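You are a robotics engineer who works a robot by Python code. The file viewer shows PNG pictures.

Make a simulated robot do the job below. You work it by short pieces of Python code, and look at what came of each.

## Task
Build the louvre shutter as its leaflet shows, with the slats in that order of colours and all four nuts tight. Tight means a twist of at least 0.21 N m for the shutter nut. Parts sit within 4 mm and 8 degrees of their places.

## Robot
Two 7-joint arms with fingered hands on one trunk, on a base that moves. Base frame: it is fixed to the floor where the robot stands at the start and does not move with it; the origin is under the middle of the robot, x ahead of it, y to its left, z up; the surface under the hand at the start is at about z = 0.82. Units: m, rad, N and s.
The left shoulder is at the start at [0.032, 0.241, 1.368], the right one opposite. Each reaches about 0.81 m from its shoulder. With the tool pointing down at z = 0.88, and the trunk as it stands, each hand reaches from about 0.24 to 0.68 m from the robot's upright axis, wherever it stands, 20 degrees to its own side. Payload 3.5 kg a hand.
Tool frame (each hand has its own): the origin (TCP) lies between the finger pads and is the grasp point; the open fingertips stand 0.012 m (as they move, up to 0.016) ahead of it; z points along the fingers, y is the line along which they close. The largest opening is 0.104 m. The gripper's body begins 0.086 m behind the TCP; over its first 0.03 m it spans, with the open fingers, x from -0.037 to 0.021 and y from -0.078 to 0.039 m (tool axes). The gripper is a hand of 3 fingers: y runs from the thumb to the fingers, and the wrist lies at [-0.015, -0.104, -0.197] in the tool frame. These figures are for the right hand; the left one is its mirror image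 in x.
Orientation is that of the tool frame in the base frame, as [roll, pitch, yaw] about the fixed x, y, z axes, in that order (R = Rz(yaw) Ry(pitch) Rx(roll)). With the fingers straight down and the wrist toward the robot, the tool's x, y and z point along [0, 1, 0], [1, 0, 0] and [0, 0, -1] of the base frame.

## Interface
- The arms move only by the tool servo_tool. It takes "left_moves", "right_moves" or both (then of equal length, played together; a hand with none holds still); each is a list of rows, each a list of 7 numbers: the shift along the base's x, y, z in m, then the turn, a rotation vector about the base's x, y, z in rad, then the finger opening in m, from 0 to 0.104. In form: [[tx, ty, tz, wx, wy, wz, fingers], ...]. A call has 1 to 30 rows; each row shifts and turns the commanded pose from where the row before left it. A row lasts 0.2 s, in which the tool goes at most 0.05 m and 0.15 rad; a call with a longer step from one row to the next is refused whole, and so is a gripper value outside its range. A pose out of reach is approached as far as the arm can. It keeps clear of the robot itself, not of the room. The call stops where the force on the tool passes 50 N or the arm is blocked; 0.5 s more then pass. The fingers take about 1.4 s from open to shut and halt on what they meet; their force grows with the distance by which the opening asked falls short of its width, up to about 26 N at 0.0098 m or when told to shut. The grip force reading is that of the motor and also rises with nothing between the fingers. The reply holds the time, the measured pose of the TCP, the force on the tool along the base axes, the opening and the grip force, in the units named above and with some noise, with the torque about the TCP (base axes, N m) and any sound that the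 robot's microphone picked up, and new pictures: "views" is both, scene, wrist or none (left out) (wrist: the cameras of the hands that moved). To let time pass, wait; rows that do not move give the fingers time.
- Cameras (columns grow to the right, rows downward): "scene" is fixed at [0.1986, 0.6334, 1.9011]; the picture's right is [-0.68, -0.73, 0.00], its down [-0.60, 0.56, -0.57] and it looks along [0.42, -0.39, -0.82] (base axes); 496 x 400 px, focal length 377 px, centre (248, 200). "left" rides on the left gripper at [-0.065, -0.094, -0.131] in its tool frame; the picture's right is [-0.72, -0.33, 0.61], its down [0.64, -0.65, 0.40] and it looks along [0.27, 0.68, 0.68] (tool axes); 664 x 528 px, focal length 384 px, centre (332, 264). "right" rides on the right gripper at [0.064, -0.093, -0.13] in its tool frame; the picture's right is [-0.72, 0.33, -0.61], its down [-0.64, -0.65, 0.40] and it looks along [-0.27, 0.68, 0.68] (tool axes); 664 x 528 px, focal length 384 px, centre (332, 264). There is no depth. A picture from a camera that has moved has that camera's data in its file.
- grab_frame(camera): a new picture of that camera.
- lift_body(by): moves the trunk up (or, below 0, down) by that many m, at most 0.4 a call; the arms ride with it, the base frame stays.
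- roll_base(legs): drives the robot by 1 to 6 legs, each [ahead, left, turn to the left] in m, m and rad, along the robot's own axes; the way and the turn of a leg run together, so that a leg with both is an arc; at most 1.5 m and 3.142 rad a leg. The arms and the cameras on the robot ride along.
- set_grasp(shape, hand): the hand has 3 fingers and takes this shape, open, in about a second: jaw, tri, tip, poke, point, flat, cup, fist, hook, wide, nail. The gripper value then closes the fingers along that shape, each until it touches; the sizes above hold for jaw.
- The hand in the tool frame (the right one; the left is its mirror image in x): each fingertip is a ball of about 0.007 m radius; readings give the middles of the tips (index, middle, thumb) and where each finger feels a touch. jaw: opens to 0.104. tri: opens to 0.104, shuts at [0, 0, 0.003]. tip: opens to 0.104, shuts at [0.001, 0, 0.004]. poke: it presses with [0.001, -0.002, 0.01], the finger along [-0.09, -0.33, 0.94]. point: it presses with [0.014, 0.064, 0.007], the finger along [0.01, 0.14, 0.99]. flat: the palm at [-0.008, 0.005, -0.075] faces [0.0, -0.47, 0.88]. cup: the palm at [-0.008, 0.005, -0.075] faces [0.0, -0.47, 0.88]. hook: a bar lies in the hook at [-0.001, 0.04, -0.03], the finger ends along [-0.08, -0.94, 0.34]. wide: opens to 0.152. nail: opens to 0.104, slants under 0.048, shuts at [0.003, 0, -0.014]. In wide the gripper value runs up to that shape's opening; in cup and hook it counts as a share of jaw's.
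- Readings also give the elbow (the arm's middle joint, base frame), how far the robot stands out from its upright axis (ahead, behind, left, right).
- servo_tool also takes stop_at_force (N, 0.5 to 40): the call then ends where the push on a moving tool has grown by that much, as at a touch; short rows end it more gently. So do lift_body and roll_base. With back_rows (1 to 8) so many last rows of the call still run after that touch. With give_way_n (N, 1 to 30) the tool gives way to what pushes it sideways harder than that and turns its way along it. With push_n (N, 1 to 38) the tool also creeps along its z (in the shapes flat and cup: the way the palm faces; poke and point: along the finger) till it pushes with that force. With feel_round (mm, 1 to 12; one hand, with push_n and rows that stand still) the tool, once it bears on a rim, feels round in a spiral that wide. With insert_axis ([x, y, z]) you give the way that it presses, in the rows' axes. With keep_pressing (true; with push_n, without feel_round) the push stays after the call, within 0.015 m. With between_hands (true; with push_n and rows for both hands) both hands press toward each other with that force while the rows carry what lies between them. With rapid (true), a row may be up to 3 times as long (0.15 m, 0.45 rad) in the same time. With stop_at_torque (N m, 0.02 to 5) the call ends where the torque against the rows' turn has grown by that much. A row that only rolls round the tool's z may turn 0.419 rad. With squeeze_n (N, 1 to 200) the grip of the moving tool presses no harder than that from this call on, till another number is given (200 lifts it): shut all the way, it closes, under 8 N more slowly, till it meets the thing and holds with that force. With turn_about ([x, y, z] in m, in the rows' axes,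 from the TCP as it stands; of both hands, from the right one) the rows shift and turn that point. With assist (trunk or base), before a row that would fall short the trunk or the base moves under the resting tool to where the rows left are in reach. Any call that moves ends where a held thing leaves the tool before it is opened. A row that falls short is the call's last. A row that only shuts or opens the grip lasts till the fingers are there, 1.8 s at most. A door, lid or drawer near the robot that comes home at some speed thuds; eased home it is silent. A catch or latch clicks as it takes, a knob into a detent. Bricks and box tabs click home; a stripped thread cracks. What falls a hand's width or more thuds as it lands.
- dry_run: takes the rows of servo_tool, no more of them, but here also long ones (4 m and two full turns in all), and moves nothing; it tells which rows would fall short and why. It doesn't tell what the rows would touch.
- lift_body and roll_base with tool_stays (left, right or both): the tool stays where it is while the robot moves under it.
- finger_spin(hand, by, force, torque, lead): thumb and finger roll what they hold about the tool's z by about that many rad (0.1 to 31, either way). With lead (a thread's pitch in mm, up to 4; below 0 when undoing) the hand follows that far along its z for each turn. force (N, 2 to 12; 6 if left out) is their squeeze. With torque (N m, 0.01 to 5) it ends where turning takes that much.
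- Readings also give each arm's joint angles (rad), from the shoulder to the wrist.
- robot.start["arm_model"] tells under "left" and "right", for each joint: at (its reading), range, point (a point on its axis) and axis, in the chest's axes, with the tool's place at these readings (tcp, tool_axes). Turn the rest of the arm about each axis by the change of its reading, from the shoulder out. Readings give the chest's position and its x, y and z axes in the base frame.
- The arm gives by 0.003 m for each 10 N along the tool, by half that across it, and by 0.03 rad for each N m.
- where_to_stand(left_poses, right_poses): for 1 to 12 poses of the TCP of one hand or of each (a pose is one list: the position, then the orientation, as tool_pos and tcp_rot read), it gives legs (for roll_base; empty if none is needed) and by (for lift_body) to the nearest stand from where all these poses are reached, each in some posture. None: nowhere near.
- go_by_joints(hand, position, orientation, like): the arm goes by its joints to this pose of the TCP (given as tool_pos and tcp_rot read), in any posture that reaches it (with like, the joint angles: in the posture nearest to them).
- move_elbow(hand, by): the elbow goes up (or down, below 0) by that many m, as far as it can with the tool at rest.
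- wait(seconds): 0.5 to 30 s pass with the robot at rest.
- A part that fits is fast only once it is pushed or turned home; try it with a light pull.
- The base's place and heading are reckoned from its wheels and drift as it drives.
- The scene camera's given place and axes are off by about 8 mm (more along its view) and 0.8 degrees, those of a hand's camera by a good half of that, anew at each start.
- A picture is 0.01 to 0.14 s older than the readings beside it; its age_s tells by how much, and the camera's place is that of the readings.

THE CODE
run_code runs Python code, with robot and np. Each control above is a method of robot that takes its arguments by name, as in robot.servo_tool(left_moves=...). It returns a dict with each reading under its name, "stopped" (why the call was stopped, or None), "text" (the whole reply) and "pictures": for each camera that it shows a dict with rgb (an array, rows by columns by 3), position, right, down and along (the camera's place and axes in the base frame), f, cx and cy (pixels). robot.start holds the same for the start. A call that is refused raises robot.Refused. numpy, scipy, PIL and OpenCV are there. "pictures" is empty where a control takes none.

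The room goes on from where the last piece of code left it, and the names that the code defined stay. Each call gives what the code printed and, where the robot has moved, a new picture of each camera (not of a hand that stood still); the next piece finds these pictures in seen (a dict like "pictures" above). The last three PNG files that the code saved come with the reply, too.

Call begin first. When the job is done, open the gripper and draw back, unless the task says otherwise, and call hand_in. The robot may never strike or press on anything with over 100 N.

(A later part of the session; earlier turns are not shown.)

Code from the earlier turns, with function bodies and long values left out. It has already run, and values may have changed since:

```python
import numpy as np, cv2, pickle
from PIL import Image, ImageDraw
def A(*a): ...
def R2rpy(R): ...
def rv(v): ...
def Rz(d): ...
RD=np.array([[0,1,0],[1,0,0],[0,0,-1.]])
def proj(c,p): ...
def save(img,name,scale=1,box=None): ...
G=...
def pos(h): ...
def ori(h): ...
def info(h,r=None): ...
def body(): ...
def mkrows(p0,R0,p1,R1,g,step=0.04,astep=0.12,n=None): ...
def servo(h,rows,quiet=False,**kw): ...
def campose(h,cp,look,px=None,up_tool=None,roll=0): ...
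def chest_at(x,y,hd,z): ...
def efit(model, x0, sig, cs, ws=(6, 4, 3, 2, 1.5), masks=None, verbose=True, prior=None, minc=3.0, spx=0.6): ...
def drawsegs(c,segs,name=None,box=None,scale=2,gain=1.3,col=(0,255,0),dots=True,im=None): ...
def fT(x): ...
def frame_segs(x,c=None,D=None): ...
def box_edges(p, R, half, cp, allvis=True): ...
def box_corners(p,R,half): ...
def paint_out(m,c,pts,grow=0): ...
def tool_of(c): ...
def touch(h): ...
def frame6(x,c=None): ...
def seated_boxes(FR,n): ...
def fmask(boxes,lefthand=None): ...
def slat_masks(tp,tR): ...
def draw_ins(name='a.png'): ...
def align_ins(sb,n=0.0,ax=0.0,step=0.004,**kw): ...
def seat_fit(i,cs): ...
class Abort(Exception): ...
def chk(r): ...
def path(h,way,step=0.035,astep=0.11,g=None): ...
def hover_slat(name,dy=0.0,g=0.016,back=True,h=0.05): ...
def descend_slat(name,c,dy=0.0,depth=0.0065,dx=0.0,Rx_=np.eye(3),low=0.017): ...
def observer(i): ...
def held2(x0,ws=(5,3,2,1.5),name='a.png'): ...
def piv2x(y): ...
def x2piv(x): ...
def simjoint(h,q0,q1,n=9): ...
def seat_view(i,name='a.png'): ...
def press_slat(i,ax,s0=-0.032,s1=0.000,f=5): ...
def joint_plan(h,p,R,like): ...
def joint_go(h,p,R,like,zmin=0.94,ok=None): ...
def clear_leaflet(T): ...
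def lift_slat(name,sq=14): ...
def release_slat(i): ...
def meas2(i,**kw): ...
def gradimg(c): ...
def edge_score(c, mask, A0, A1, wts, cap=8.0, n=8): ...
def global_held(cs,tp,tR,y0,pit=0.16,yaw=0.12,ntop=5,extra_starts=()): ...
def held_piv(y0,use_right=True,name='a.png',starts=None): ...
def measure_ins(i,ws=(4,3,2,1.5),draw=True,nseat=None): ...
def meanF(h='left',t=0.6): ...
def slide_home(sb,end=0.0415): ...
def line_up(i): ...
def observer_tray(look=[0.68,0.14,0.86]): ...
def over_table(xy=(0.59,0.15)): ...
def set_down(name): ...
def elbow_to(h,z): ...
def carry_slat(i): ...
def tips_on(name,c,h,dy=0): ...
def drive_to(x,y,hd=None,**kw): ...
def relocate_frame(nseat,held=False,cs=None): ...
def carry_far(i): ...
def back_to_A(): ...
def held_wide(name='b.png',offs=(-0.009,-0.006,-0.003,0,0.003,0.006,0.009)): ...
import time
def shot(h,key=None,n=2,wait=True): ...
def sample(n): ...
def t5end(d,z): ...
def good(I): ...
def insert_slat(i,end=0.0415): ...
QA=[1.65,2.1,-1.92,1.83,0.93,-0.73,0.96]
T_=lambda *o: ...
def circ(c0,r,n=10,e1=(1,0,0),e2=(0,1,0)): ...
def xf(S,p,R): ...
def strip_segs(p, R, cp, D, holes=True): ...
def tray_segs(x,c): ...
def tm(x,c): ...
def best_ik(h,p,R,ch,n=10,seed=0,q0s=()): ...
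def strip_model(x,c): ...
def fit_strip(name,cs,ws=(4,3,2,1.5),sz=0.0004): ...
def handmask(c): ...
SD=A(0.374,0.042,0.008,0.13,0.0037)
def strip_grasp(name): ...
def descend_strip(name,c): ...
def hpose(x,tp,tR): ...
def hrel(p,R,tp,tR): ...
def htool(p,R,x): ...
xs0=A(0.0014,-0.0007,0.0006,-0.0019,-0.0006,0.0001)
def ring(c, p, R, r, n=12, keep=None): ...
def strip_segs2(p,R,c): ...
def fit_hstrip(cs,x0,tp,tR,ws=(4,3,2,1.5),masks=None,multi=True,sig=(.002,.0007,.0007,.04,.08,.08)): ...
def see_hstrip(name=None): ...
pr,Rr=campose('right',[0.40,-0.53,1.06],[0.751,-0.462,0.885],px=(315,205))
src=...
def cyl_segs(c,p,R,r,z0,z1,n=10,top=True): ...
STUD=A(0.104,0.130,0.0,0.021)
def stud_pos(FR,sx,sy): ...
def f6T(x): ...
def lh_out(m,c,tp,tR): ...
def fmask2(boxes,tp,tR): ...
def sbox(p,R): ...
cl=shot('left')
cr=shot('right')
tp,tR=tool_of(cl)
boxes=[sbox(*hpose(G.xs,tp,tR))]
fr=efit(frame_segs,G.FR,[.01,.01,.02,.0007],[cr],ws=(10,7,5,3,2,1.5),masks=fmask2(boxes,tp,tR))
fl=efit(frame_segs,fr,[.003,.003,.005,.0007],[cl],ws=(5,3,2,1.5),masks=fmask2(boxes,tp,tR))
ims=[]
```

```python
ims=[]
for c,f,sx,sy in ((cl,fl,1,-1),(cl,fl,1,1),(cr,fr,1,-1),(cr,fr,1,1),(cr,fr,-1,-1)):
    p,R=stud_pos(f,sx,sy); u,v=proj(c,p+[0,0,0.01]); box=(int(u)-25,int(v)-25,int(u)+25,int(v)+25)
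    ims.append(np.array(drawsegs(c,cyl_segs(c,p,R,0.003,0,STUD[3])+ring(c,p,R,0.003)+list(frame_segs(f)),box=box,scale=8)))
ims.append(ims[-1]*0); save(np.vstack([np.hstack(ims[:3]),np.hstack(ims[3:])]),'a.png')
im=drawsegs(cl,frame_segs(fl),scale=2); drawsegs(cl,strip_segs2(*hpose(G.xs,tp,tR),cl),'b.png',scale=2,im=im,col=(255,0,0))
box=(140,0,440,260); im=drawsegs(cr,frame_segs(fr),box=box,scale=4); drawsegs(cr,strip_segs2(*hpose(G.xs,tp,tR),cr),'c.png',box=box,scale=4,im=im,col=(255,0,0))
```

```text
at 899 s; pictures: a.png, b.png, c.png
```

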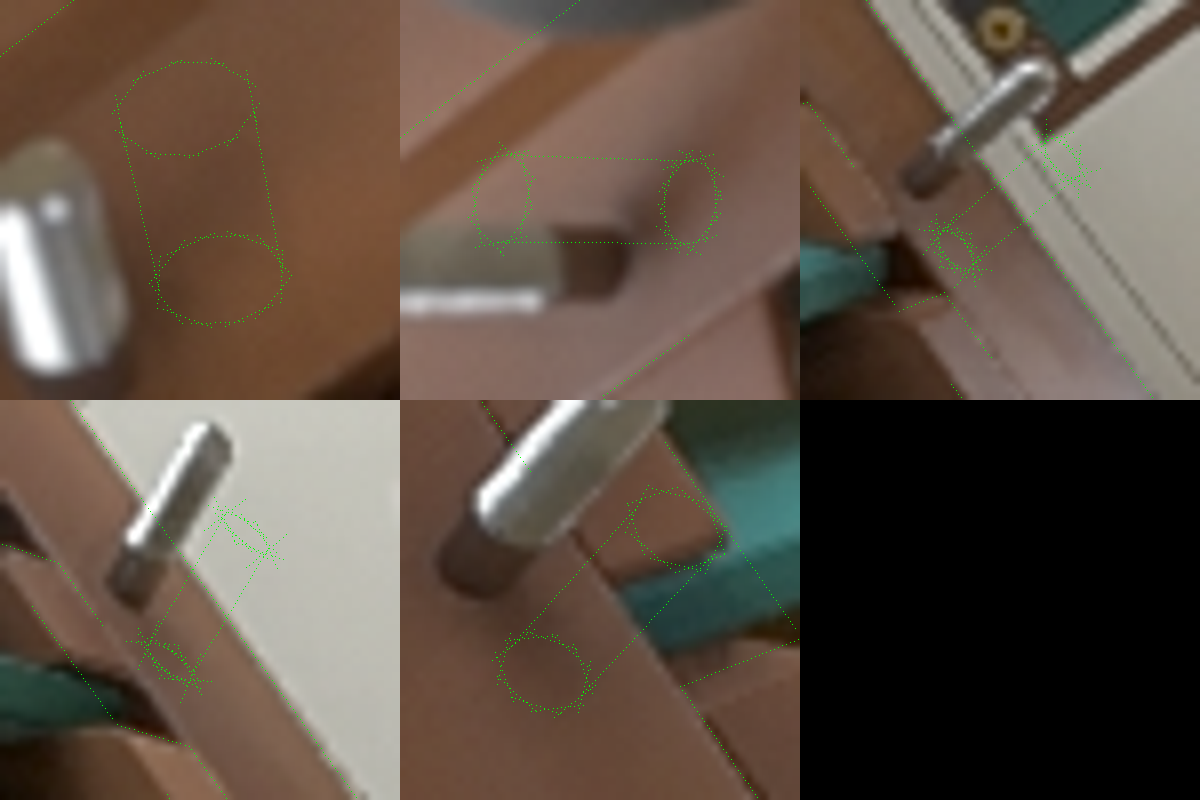

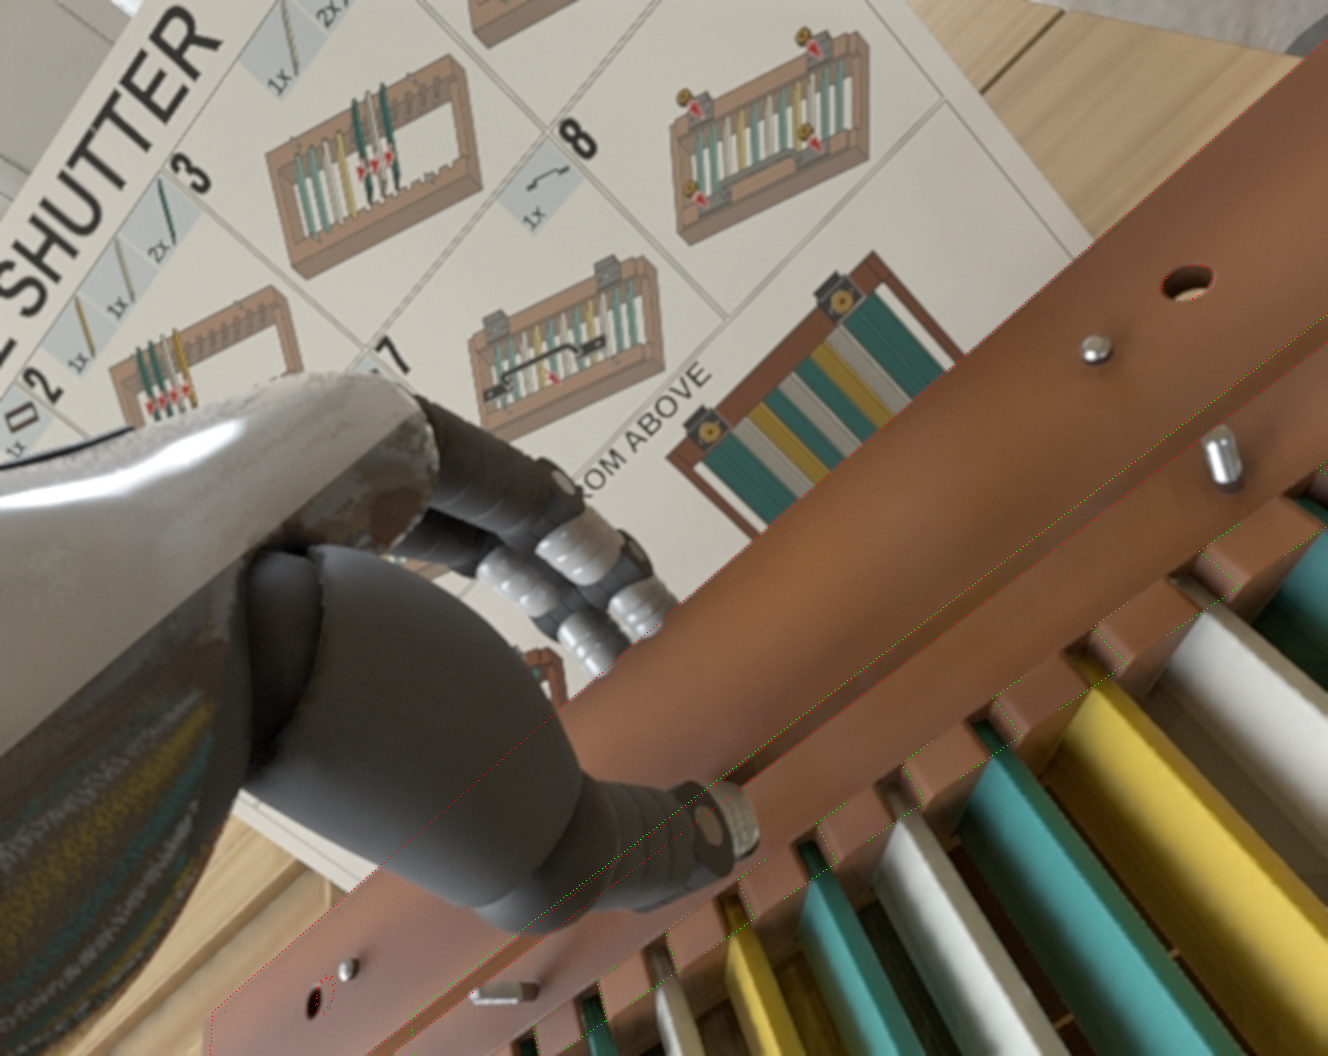

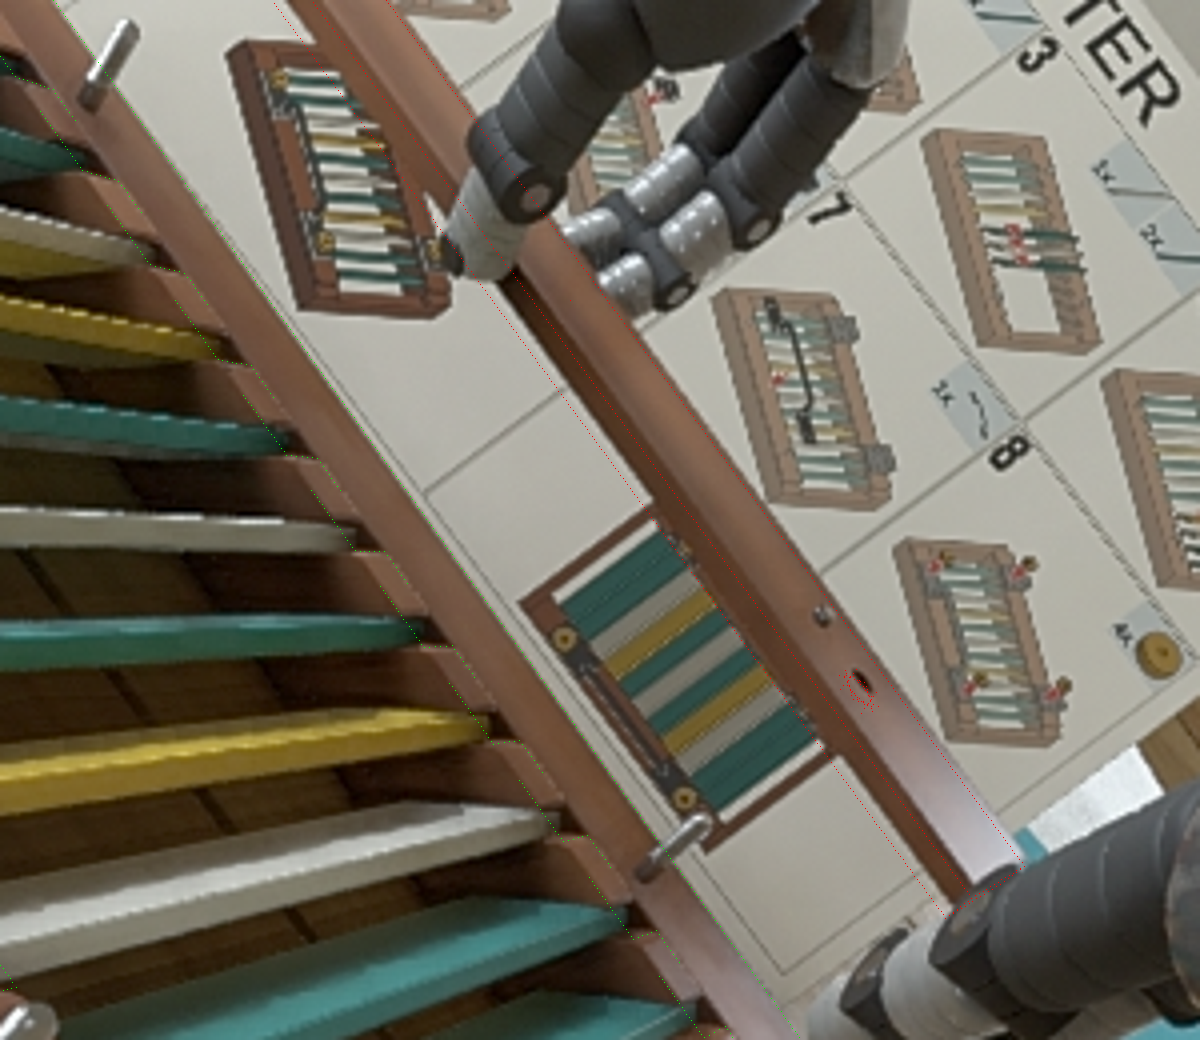

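```python
src='''
def stud_segs(x,c,which=((1,1),(1,-1),(-1,1),(-1,-1)),z0=0.005,rep=3):
    S=[]
    for sx,sy in which:
        p,R=stud_pos(x,sx,sy); S+=cyl_segs(c,p,R,0.003,z0,STUD[3]-0.001,top=False)*rep
    return S
def frame_all(x,c): return list(frame_segs(x) if len(x)==4 else frame6(x))+stud_segs(x,c)
def fscore():
    rr=G.lastfit[1]; return np.sum(np.exp(-0.5*(rr/0.6)**2)),np.mean(np.abs(rr)<0.7),len(rr)
def find_frame(cs,masks,span=0.012,model=None):
    best=None
    for dy in np.arange(-span,span+1e-6,0.004):
        for dx in (-0.004,0.004):
            x0=G.FR+A(dx,dy,0,0); x=efit(model or frame_all,x0,[.006,.004,.015,.0007],cs,ws=(7,4,2.5,1.5),masks=masks,verbose=False); s=fscore()
            if best is None or s[0]>best[0][0]: best=(s,x)
    print(' frame',best[1],'score %d q %.2f n %d'%best[0],'shift',np.round((best[1]-G.FR)*1000,1)); return best[1]
'''
open('lib29.py','w').write(src); exec(src)
mk=fmask2(boxes,tp,tR)
fr=find_frame([cr],mk); G.FR=np.r_[fr[:3],0.8663]; fl=find_frame([cl],mk,span=0.004)
def stud_view(lst,name='a.png'):
    ims=[]
    for c,f,sx,sy in lst:
        p,R=stud_pos(f,sx,sy); u,v=proj(c,p+[0,0,0.01]); box=(int(u)-25,int(v)-25,int(u)+25,int(v)+25)
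        ims.append(np.array(drawsegs(c,cyl_segs(c,p,R,0.003,0,STUD[3],top=False)+xf(circ((0,0,0),0.003,16)+circ((0,0,STUD[3]),0.003,16),p,R)+list(frame_segs(f)),box=box,scale=8)))
    while len(ims)%3: ims.append(ims[-1]*0)
    save(np.vstack([np.hstack(ims[i:i+3]) for i in range(0,len(ims),3)]),name)
stud_view(((cl,fl,1,-1),(cl,fl,1,1),(cr,fr,1,-1),(cr,fr,1,1),(cr,fr,-1,-1)))
```

```text
frame [ 0.6434 -0.3265 -0.0071  0.8664] score 222 q 0.93 n 259 shift [-2.8  5.5 -1.1  0.1]
 frame [ 0.6385 -0.326   0.0004  0.8668] score 56 q 0.74 n 78 shift [-4.9  0.5  7.5  0.5]
at 899 s; pictures: a.png
```

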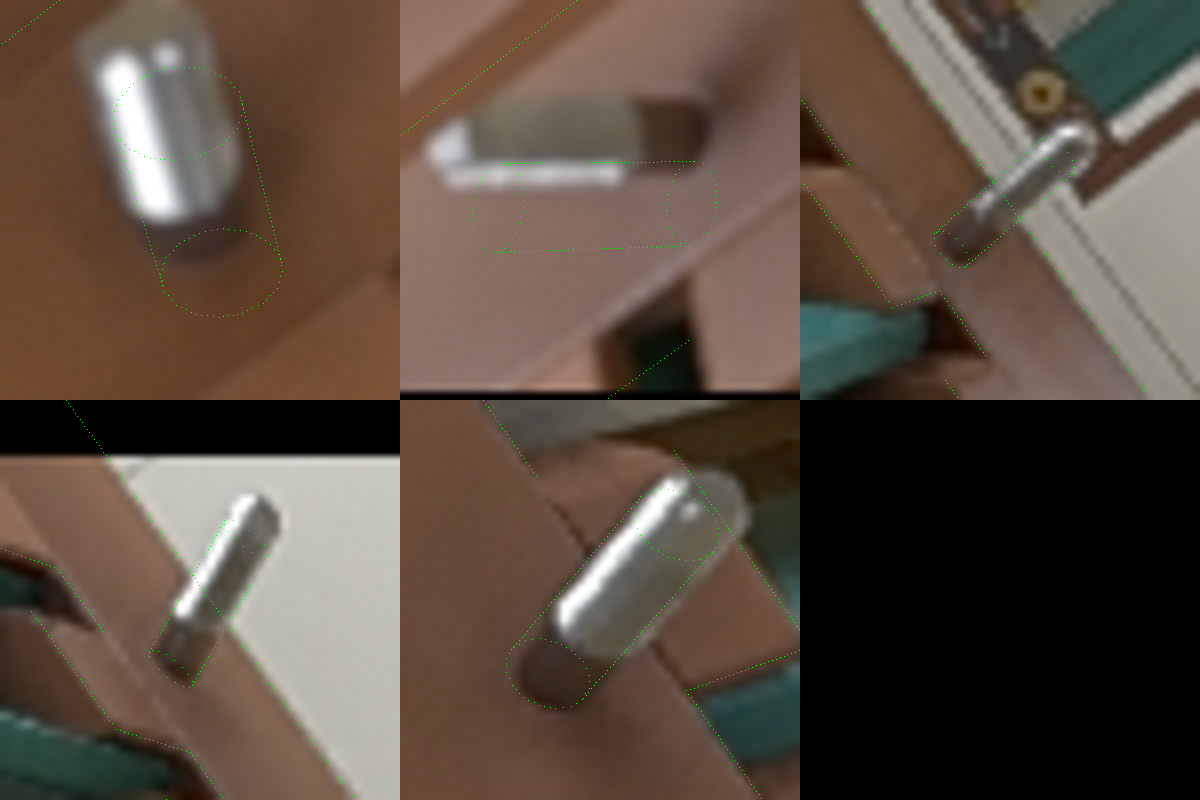

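```python
STUD[3]=0.0248
fl=efit(frame_all,fr,[.0015,.0015,.003,.0007],[cl],ws=(4,3,2,1.5),masks=mk)
stud_view(((cl,fl,1,-1),(cl,fl,1,1),(cr,fr,1,-1),(cl,fr,1,-1),(cl,fr,1,1),(cr,fr,-1,-1)))
im=drawsegs(cl,frame_all(fl,cl),box=(200,150,664,528),scale=3); d=ImageDraw.Draw(im)
for u,v in G.lastfit[0][0][2]: d.ellipse([(u-200)*3-2,(v-150)*3-2,(u-200)*3+2,(v-150)*3+2],outline=(255,0,255))
im.save('b.png')
```

```text
fit n 111 med 0.21 in 0.86 x [ 0.6433 -0.3269 -0.0064  0.8652] sd [0.0755 0.1067 0.5016 0.2083]
at 899 s; pictures: a.png, b.png
```

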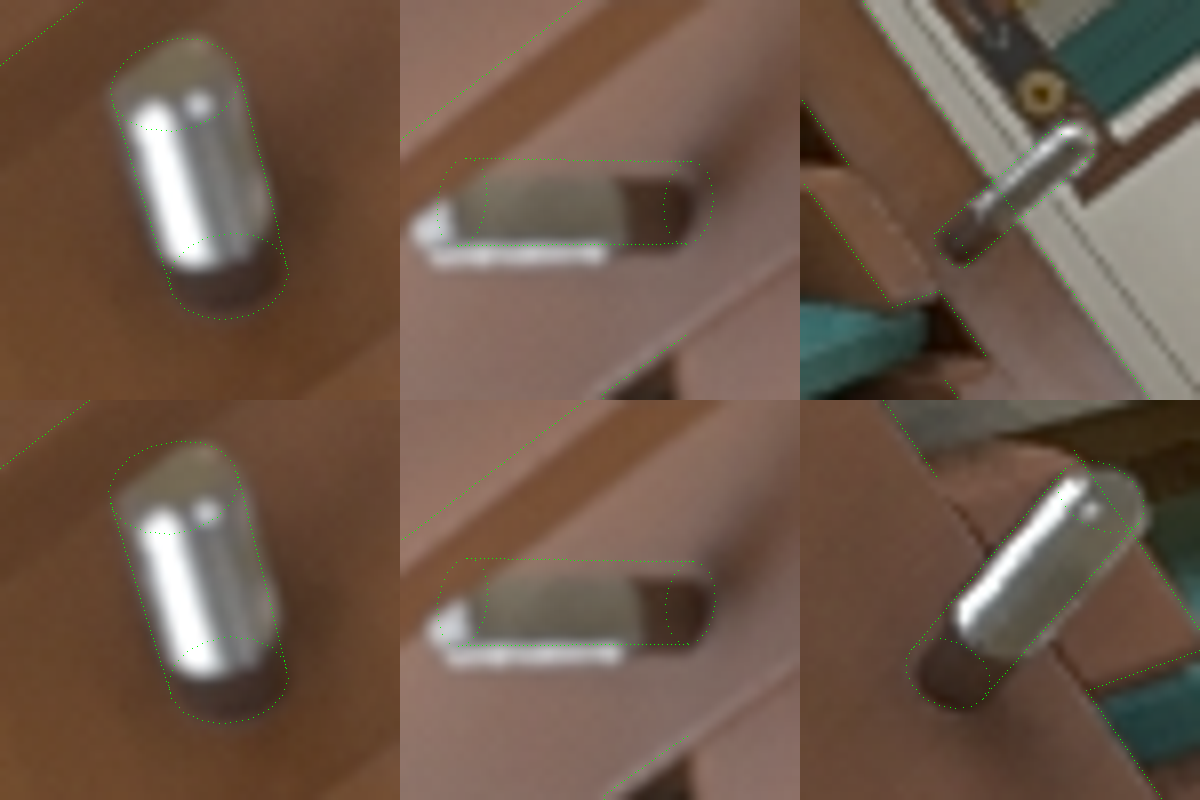

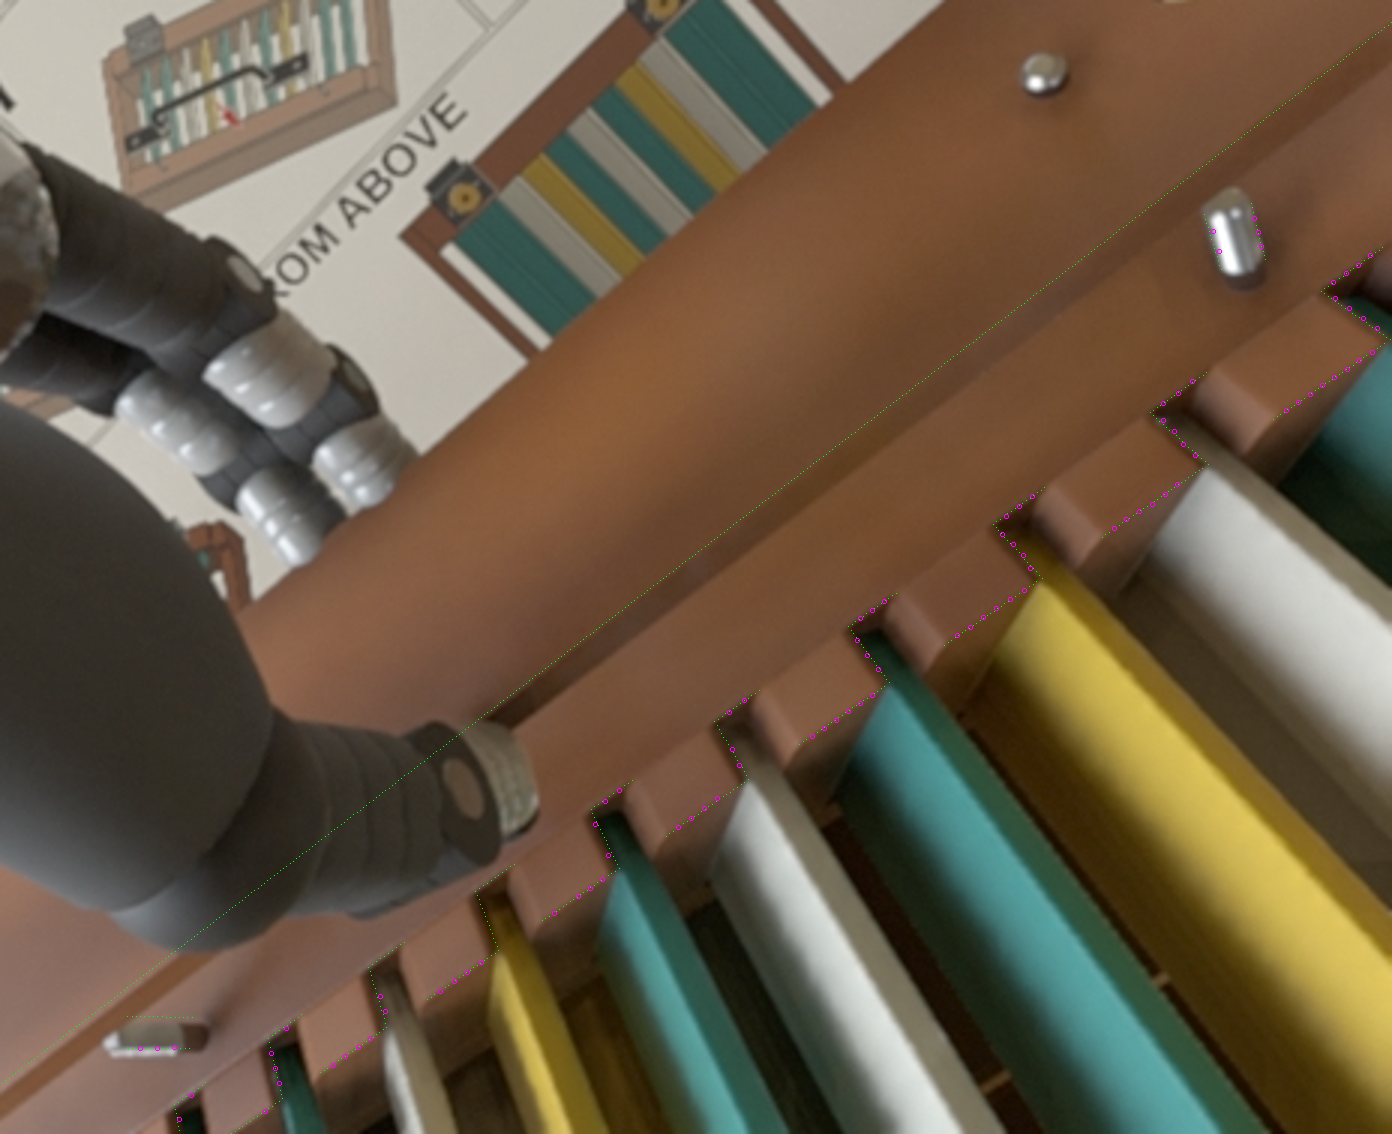

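```python
src='''
def chroma(c):
    d=dict(c); f=cv2.GaussianBlur(c['rgb'].astype(np.float32),(0,0),0.5); r=(f[...,0]-0.5*(f[...,1]+f[...,2]))
    d['fimg']=np.ascontiguousarray(np.repeat((2.0*r)[...,None],3,2).astype(np.float32)); d['chroma']=True; return d
def frame_st(x,c,which=((1,1),(1,-1),(-1,1),(-1,-1))):
    if c.get('chroma'): return stud_segs(x,c,which,z0=0.006,rep=4)
    return list(frame_segs(x) if len(x)==4 else frame6(x))
'''
open('lib30.py','w').write(src); exec(src)
fl=efit(frame_st,np.r_[fr,0,0],[.002,.002,.005,.002,.003,.003],[cl,chroma(cl)],ws=(4,3,2,1.5),masks=mk)
fr6=efit(frame_st,np.r_[fr,0,0],[.002,.002,.005,.002,.003,.003],[cr,chroma(cr)],ws=(4,3,2,1.5),masks=mk)
def stud_view(lst,name='a.png'):
    ims=[]
    for c,f,sx,sy in lst:
        p,R=stud_pos(f,sx,sy); u,v=proj(c,p+[0,0,0.012]); box=(int(u)-25,int(v)-25,int(u)+25,int(v)+25)
        ims.append(np.array(drawsegs(c,cyl_segs(c,p,R,0.003,0,STUD[3],top=False)+xf(circ((0,0,0),0.003,16)+circ((0,0,STUD[3]),0.003,16),p,R)+frame_st(f,c),box=box,scale=8)))
    while len(ims)%3: ims.append(ims[-1]*0)
    save(np.vstack([np.hstack(ims[i:i+3]) for i in range(0,len(ims),3)]),name)
stud_view(((cl,fl,1,-1),(cl,fl,1,1),(cr,fr6,1,-1),(cr,fr6,1,1),(cr,fr6,-1,-1)))
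for sy in (1,-1): print(stud_pos(fl,1,sy)[0],stud_pos(fr6,1,sy)[0])
save(np.uint8(np.clip(chroma(cl)['fimg']*1.5+30,0,255)),'b.png')
```

```text
fit n 126 med 0.22 in 0.95 x [ 0.6421 -0.3261 -0.0067  0.8683 -0.0019  0.    ] sd [0.0752 0.149  0.8201 0.3458 2.1786 2.8182]
fit n 288 med 0.2 in 0.93 x [ 0.6428 -0.3265 -0.0065  0.8669  0.0002  0.0028] sd [0.1447 0.0981 0.519  0.1436 0.8402 0.729 ]
[ 0.747  -0.1968  0.868 ] [ 0.7476 -0.1972  0.8666]
[ 0.7452 -0.4568  0.8686] [ 0.746  -0.4572  0.8666]
at 899 s; pictures: a.png, b.png
```

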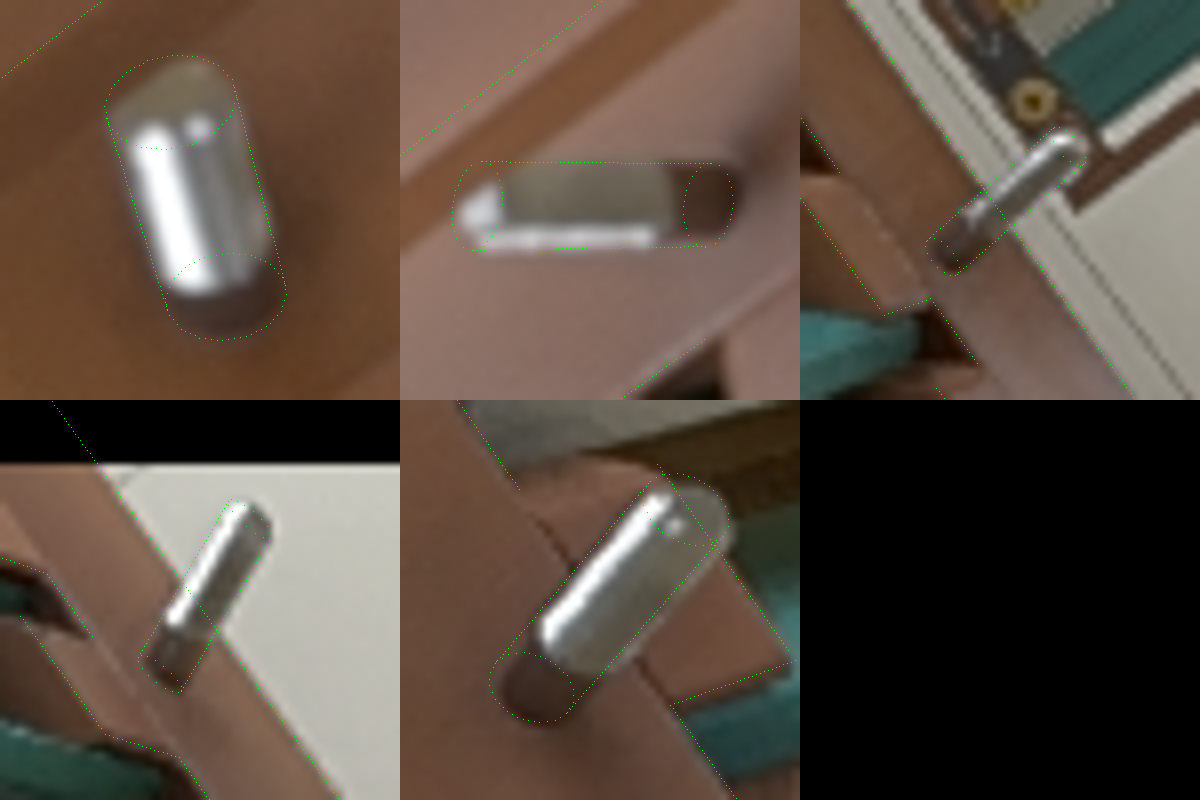

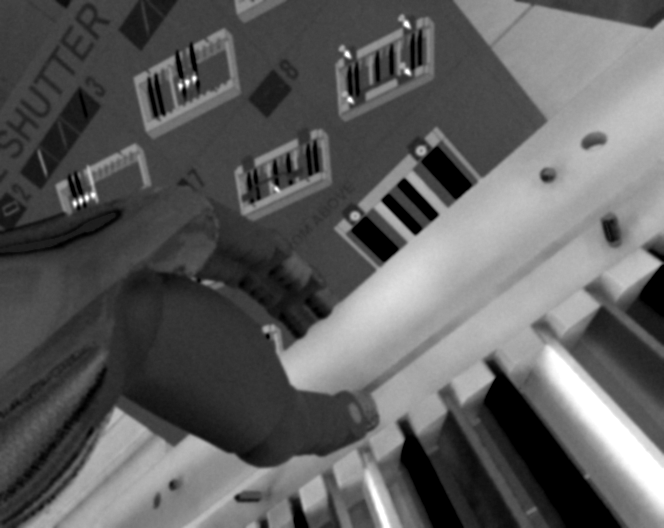

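```python
src='''
def role(c,r):
    if 'fimg' not in c: c['fimg']=(255*(c['rgb']/255.)**0.8).astype(np.float32)
    d=chroma(c) if r=='stud' else dict(c); d['role']=r; return d
def strip_segs3(p,R,c,dw=0,dt=0):
    L,W,T,hs,hr=SD; B=box_edges(p-R[:,2]*T/2,R,(L/2,W/2+dw,T/2+dt),c['position'])
    return B+B[4:]+(ring(c,p+R[:,0]*hs,R,hr)+ring(c,p-R[:,0]*hs,R,hr))*(3 if c['hand']=='left' else 1)
def joint_fit(cl,cr,part,x0,sigp,boxes,others=(),ws=(4,3,2,1.5),f0=None,xprior=None,lhmask=lh_out,fextra=None):
    """part(xp,tp,tR,c)->segments; boxes(xp)->list of point sets that hide the frame"""
    tp,tR=tool_of(cl); f0=np.r_[G.FR,0,0] if f0 is None else f0; n=len(x0)
    def corr(x,S,c):
        S=np.array(S)
        if c['hand']=='left' or len(S)==0: return S
        return (S-tp)@rv(x[9:12]).T+tp+x[6:9]
    def model(x,c):
        if c['role']=='part': return corr(x,part(x[12:],tp,tR,c),c)
        return corr(x,frame_st(x[:6],c)+(fextra(x[:6],c) if fextra and c['role']=='frame' else []),c)
    def masks(x,c):
        m=lhmask(handmask(c),c,tp,tR)
        if c['role']!='part':
            for b in boxes(x[12:],tp,tR): paint_out(m,c,b,3)
        return m
    cs=[role(c,r) for c in (cl,cr) if c is not None for r in ('frame','stud','part')]
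    X0=np.r_[f0,np.zeros(6),x0]; sig=np.r_[[.002,.002,.005,.0015,.002,.002],[.001,.001,.001,.002,.002,.002],sigp]
    X=efit(model,X0,sig,cs,ws=ws,masks=masks,verbose=False,prior=np.r_[f0,np.zeros(6),x0 if xprior is None else xprior])
    ms,rr,sd=G.lastfit; k=0; qs=[]
    for m in ms:
        nn=0 if m is None else len(m[0]); qs.append('%d/%.2f'%(nn,np.mean(np.abs(rr[k:k+nn])<0.7) if nn else 0)); k+=nn
    G.J=dict(X=X,model=model,cs=cs,tp=tp,tR=tR,qs=qs,score=np.sum(np.exp(-0.5*(rr/0.6)**2)),q=np.mean(np.abs(rr)<0.7)); return X
def jdraw(views,name='a.png',cols=2,size=600):
    J=G.J; ims=[]
    for h,p,hw in views:
        cs=[c for c in J['cs'] if c['hand']==h]; u,v=proj(cs[0],p); box=(int(u)-hw,int(v)-hw,int(u)+hw,int(v)+hw); im=None; sc=size/(2*hw)
        for c in cs: im=drawsegs(cs[0],J['model'](J['X'],c),box=box,scale=sc,im=im,col={'frame':(0,255,0),'stud':(0,255,255),'part':(255,0,0)}[c['role']])
        ims.append(np.array(im)[:size,:size])
    while len(ims)%cols: ims.append(ims[-1]*0)
    save(np.vstack([np.hstack(ims[i:i+cols]) for i in range(0,len(ims),cols)]),name)
def meas_strip(sx,draw=True,ws=(4,3,2,1.5),multi=False):
    cl=shot('left'); cr=shot('right'); best=None
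    part=lambda xp,tp,tR,c: strip_segs3(*hpose(xp,tp,tR),c,xp[6],xp[7]); boxes=lambda xp,tp,tR:[sbox(*hpose(xp,tp,tR))]+G.covers()
    for d in ([(0,0),(0.03,0),(-0.03,0),(0,0.03),(0,-0.03),(0.06,0),(-0.06,0)] if multi else [(0,0)]):
        X=joint_fit(cl,cr,part,np.r_[G.xs[:4],G.xs[4:6]+d,0,0],[.002,.001,.001,.04,.06,.06,.0005,.0005],boxes,ws=ws,xprior=np.r_[G.xs0[:3],G.xs[3:6],0,0])
        if best is None or G.J['score']>best['score']: best=G.J
    G.J=J=best; X=J['X']; G.xs=X[12:18]; p,R=hpose(G.xs,J['tp'],J['tR']); pf,Rf=f6T(X[:6]); out=[]
    for sy in (1,-1):
        hb=p+R@A(0.13*np.sign(R[1,0])*sy,0,-SD[2]); out.append(Rf.T@(hb-stud_pos(X[:6],sx,sy)[0])-[0,0,STUD[3]])
    J['L'],J['R']=out; J['roll']=np.degrees(np.arcsin((Rf.T@R[:,2])[0])); J['p'],J['Rp']=p,R
    print(' hole-stud L',np.round(out[0]*1000,1),'R',np.round(out[1]*1000,1),'roll %.1f'%J['roll'],'| held',np.round(G.xs[:3]*1000,1),np.round(np.degrees(G.xs[3:]),1),J['qs'],'fr',X[:4],'cam',np.round(X[6:9]*1000,1))
    if draw:
        hs=[p+R@A(0.13*np.sign(R[1,0])*sy,0,-0.012) for sy in (1,-1)]; jdraw([('left',hs[0],60),('left',hs[1],75),('right',hs[0],50),('right',hs[1],50)])
    return J
def align_strip(sx,dz,**kw):
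    J=G.J; pf,Rf=f6T(J['X'][:6]); Rt=Rf@Rz(90*np.sign(J['Rp'][1,0])); pt=pf+Rf@A(sx*STUD[0],0,STUD[3]+SD[2]+dz)
    tp,tR=htool(pt,Rt,G.xs); return servo('left',mkrows(J['tp'],J['tR'],tp,tR,0.0,kw.pop('step',0.008),0.02),quiet=True,**kw)
'''
open('lib31.py','w').write(src); exec(src)
G.covers=lambda: []
G.FR=np.r_[fr6[:3],0.8663]; G.xs=xs0.copy()
J=meas_strip(1,ws=(5,4,3,2,1.5))
```

```text
hole-stud L [-1.6  0.2 46.2] R [ 0.   0.2 49.4] roll -7.5 | held [ 3.2 -0.3  0.4] [-7.4 -0.9 -0.1] ['90/0.87', '32/0.88', '102/0.62', '236/0.98', '52/0.77', '95/0.64'] fr [ 0.6421 -0.3262 -0.0056  0.8683] cam [ 0.8 -0.4 -1.5]
at 900 s; pictures: scene, a.png
```

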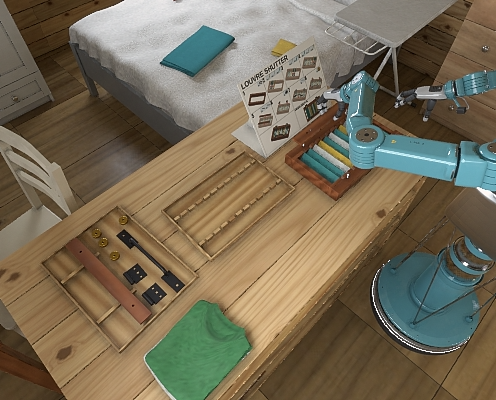

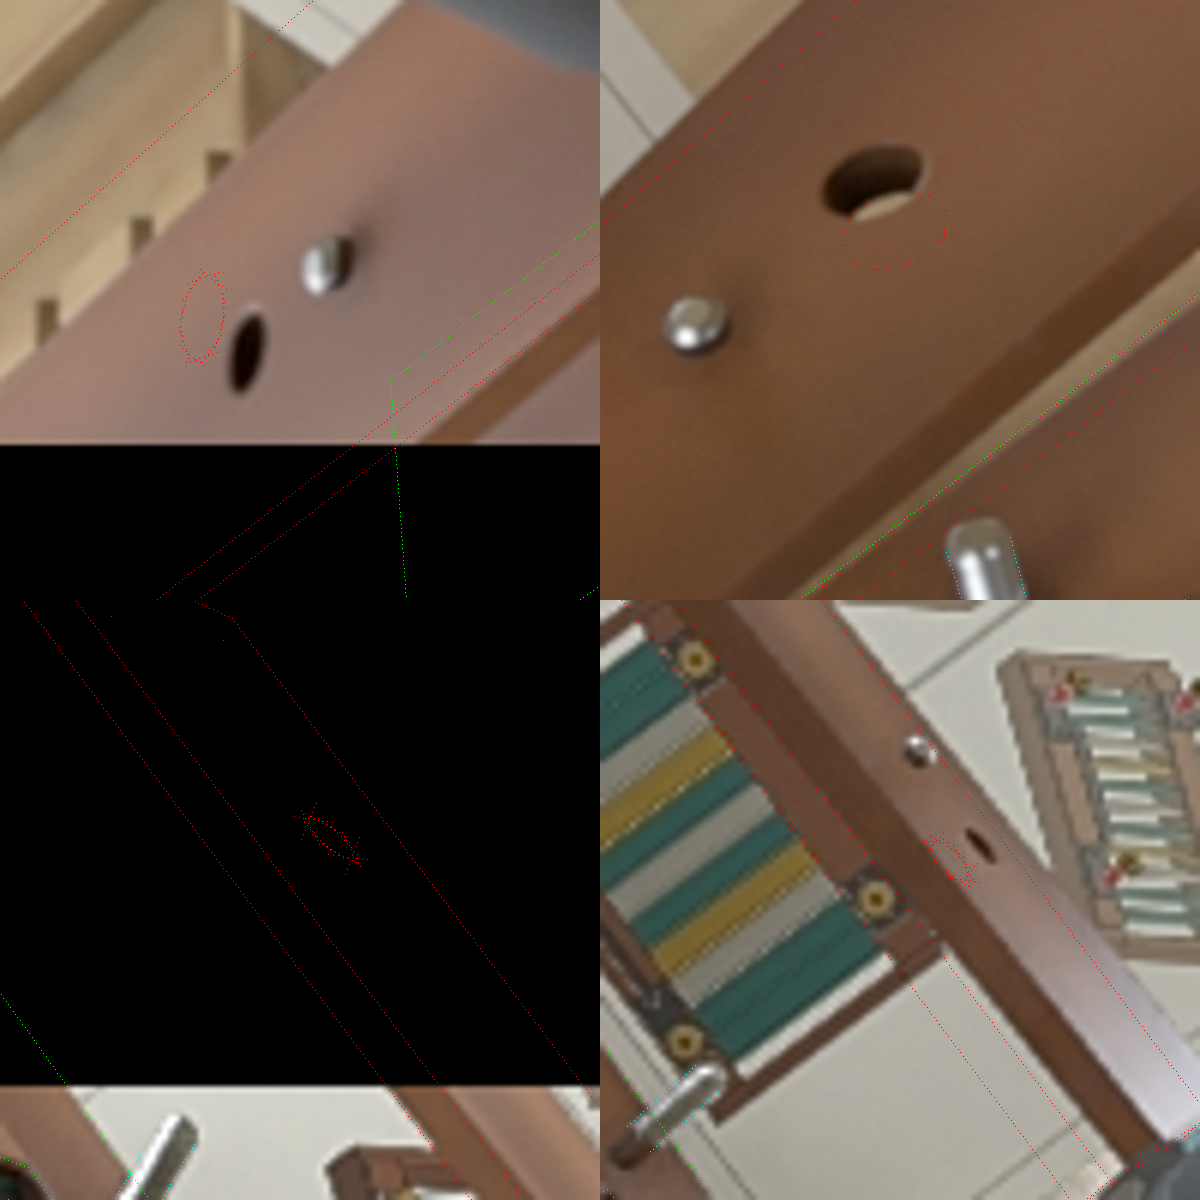

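```python
src='''
def coarse(cs,masks,segs_local,pose_of,cands,wts,ntop=3,sep=0.018):
    E=np.array(segs_local); P=[pose_of(x) for x in cands]; Pw=np.array([p for p,R in P]); Rw=np.array([R for p,R in P]); sc=0
    for c,m,w in zip(cs,masks,wts):
        sc=sc+edge_score(c,m,Pw[:,None]+np.einsum('pij,ej->pei',Rw,E[:,0]),Pw[:,None]+np.einsum('pij,ej->pei',Rw,E[:,1]),w,n=10)
    out=[]
    for j in np.argsort(-sc):
        if all(np.abs(cands[j]-q)[3:].max()>sep for q in out): out.append(cands[j])
        if len(out)>=ntop: break
    return out
def strip_cands(cl,cr,ntop=3):
    tp,tR=tool_of(cl); L,W,T,hs,hr=SD; a,b=L/2,W/2; S=[]
    for x0,x1 in ((-a,-0.1),(-0.1,0),(0,0.1),(0.1,a)): S+=[(A(x0,b,0),A(x1,b,0)),(A(x0,b,-T),A(x1,b,-T)),(A(x0,-b,0),A(x1,-b,0))]
    n1=len(S); S+=circ((hs,0,0),hr,6)+circ((-hs,0,0),hr,6); w=np.r_[np.ones(n1),0.4*np.ones(12)]
    cands=np.array([np.r_[G.xs0[:3],G.xs0[3],p,y] for p in np.arange(-0.14,0.141,0.006) for y in np.arange(-0.07,0.071,0.006)])
    return coarse([cl,cr],[handmask(cl),lh_out(handmask(cr),cr,tp,tR)],S,lambda x:hpose(x,tp,tR),cands,[w,np.r_[0.7*np.ones(n1),np.zeros(12)]],ntop)
def meas_strip(sx,draw=True,ws=(4,3,2,1.5),shots=None):
    cl,cr=shots or (shot('left'),shot('right')); best=None; G.cl,G.cr=cl,cr
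    part=lambda xp,tp,tR,c: strip_segs3(*hpose(xp,tp,tR),c,xp[6],xp[7]); boxes=lambda xp,tp,tR:[sbox(*hpose(xp,tp,tR))]+G.covers()
    for x0 in strip_cands(cl,cr,2)+[G.xs]:
        X=joint_fit(cl,cr,part,np.r_[x0,0,0],[.002,.001,.001,.03,.06,.06,.0005,.0005],boxes,ws=ws,xprior=np.r_[G.xs0[:4],x0[4:6],0,0])
        if best is None or G.J['score']>best['score']: best=G.J
    G.J=J=best; X=J['X']; G.xs=X[12:18]; p,R=hpose(G.xs,J['tp'],J['tR']); pf,Rf=f6T(X[:6]); out=[]
    for sy in (1,-1):
        hb=p+R@A(0.13*np.sign(R[1,0])*sy,0,-SD[2]); out.append(Rf.T@(hb-stud_pos(X[:6],sx,sy)[0])-[0,0,STUD[3]])
    J['L'],J['R']=out; J['roll']=np.degrees(np.arcsin((Rf.T@R[:,2])[0])); J['p'],J['Rp']=p,R
    print(' hole-stud L',np.round(out[0]*1000,1),'R',np.round(out[1]*1000,1),'roll %.1f'%J['roll'],'| held',np.round(G.xs[:3]*1000,1),np.round(np.degrees(G.xs[3:]),1),' '.join(J['qs']),'fr',X[:4],'cam',np.round(X[6:9]*1000,1))
    if draw: draw_strip()
    return J
def draw_strip():
    J=G.J; p,R=J['p'],J['Rp']
    hs=[p+R@A(0.13*np.sign(R[1,0])*sy,0,-0.012) for sy in (1,-1)]; jdraw([('left',hs[0],60),('left',hs[1],75),('right',hs[0],50),('right',hs[1],50)])
'''
open('lib32.py','w').write(src); exec(src)
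G.xs=xs0.copy()
t0=time.time(); J=meas_strip(1); print(time.time()-t0,touch('left'))
```

```text
hole-stud L [-7.8 -1.2 44.7] R [ 2.  -0.9 53.5] roll -0.3 | held [ 1.6 -0.6  1. ] [-0.2 -2.1 -1.8] 97/0.87 24/0.67 307/0.87 237/0.98 52/0.77 120/0.95 fr [ 0.6428 -0.3267 -0.0058  0.8664] cam [0.  0.2 0.4]
4.86321759223938 ['left_touch: [[-0.0062, 0.0217, 0.0042], [0.0127, 0.0202, 0.0044], [-0.001, -0.0221, 0.0034]]']
at 900 s; pictures: scene, a.png
```

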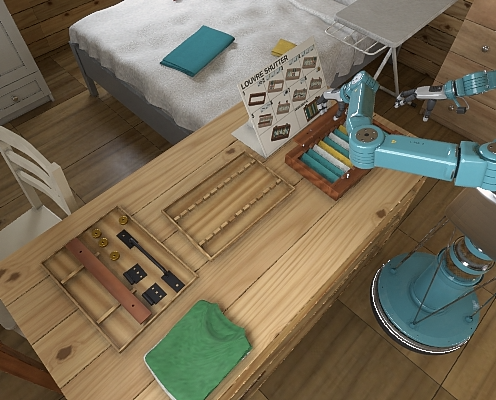

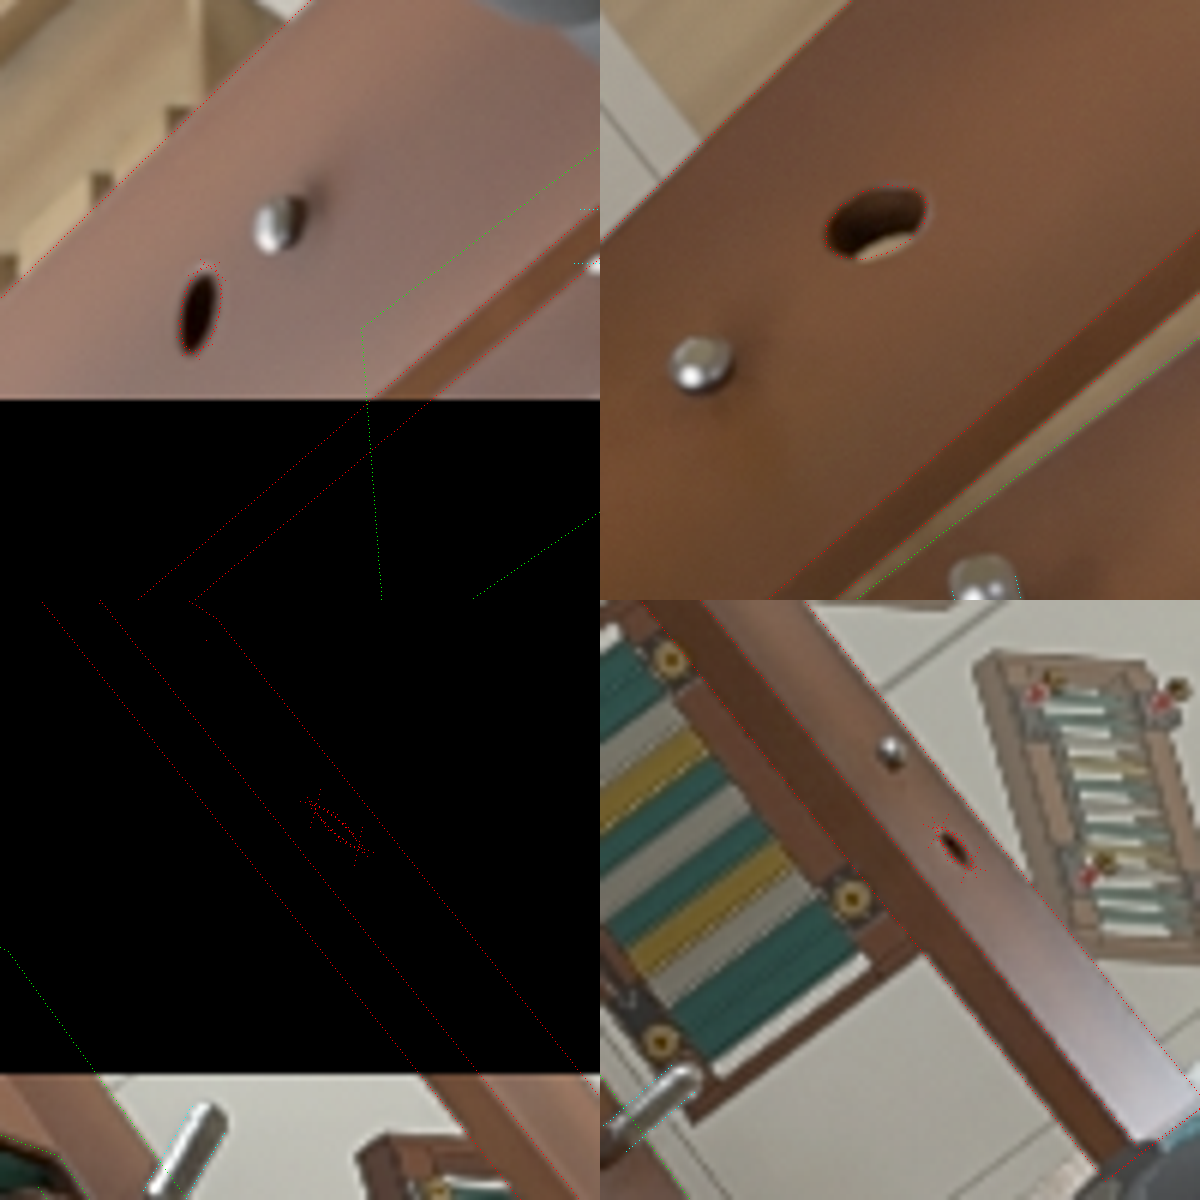

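```python
pr,Rr=campose('right',[0.39,-0.56,1.05],[0.746,-0.457,0.885],px=(318,222)); path('right',[(pr,Rr)])
J=meas_strip(1,draw=False)
chk(align_strip(1,0.014)); J=meas_strip(1,draw=False)
for k in range(3):
    chk(align_strip(1,0.004,step=0.004)); J=meas_strip(1,draw=False)
    if max(np.abs(J['L'][:2]).max(),np.abs(J['R'][:2]).max())<0.0006: break
draw_strip()
```

```text
hole-stud L [-5.2 -1.  47.5] R [ 0.1 -0.9 50.1] roll 0.2 | held [ 1.5 -0.3  0.9] [ 0.3 -0.7 -0.8] 83/0.88 32/0.62 309/0.87 264/0.98 56/0.57 118/0.97 fr [ 0.6427 -0.3267 -0.0052  0.8666] cam [-0.4 -0.3  0.3]
 hole-stud L [ 0.4 -1.6 13.8] R [-1.3 -1.6 11.5] roll -0.7 | held [ 1.5 -0.5  0.8] [-0.3  0.1 -0.3] 88/0.84 0/0.00 290/0.88 266/0.97 56/0.57 147/0.95 fr [ 0.6435 -0.3268 -0.0067  0.867 ] cam [-0.9 -0.4  0. ]
 hole-stud L [0.8 0.9 4. ] R [-1.1  0.9  2.8] roll 0.6 | held [ 1.4 -0.5  0.8] [ 0.2  0.1 -0.3] 70/0.84 0/0.00 302/0.85 252/0.96 36/0.56 150/0.92 fr [ 0.6438 -0.3253 -0.0058  0.8659] cam [-1.2 -1.9  1.1]
 hole-stud L [-0.3 -0.9  3.8] R [ 0.5 -0.9  4.2] roll 0.0 | held [ 1.4 -0.5  0.8] [-0.   0.2 -0.3] 88/0.84 0/0.00 302/0.90 255/0.95 40/0.60 151/0.97 fr [ 0.6436 -0.3264 -0.0058  0.867 ] cam [-1.1 -0.7  0. ]
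 hole-stud L [-0.1  1.3  4.1] R [0.6 1.3 4.3] roll 0.0 | held [ 1.4 -0.5  0.8] [ 0.   0.2 -0.3] 87/0.89 0/0.00 301/0.91 253/0.96 40/0.60 147/0.97 fr [ 0.6432 -0.327  -0.0061  0.8663] cam [-0.7 -0.1  0.7]
at 907 s; pictures: scene, right, left, a.png
```

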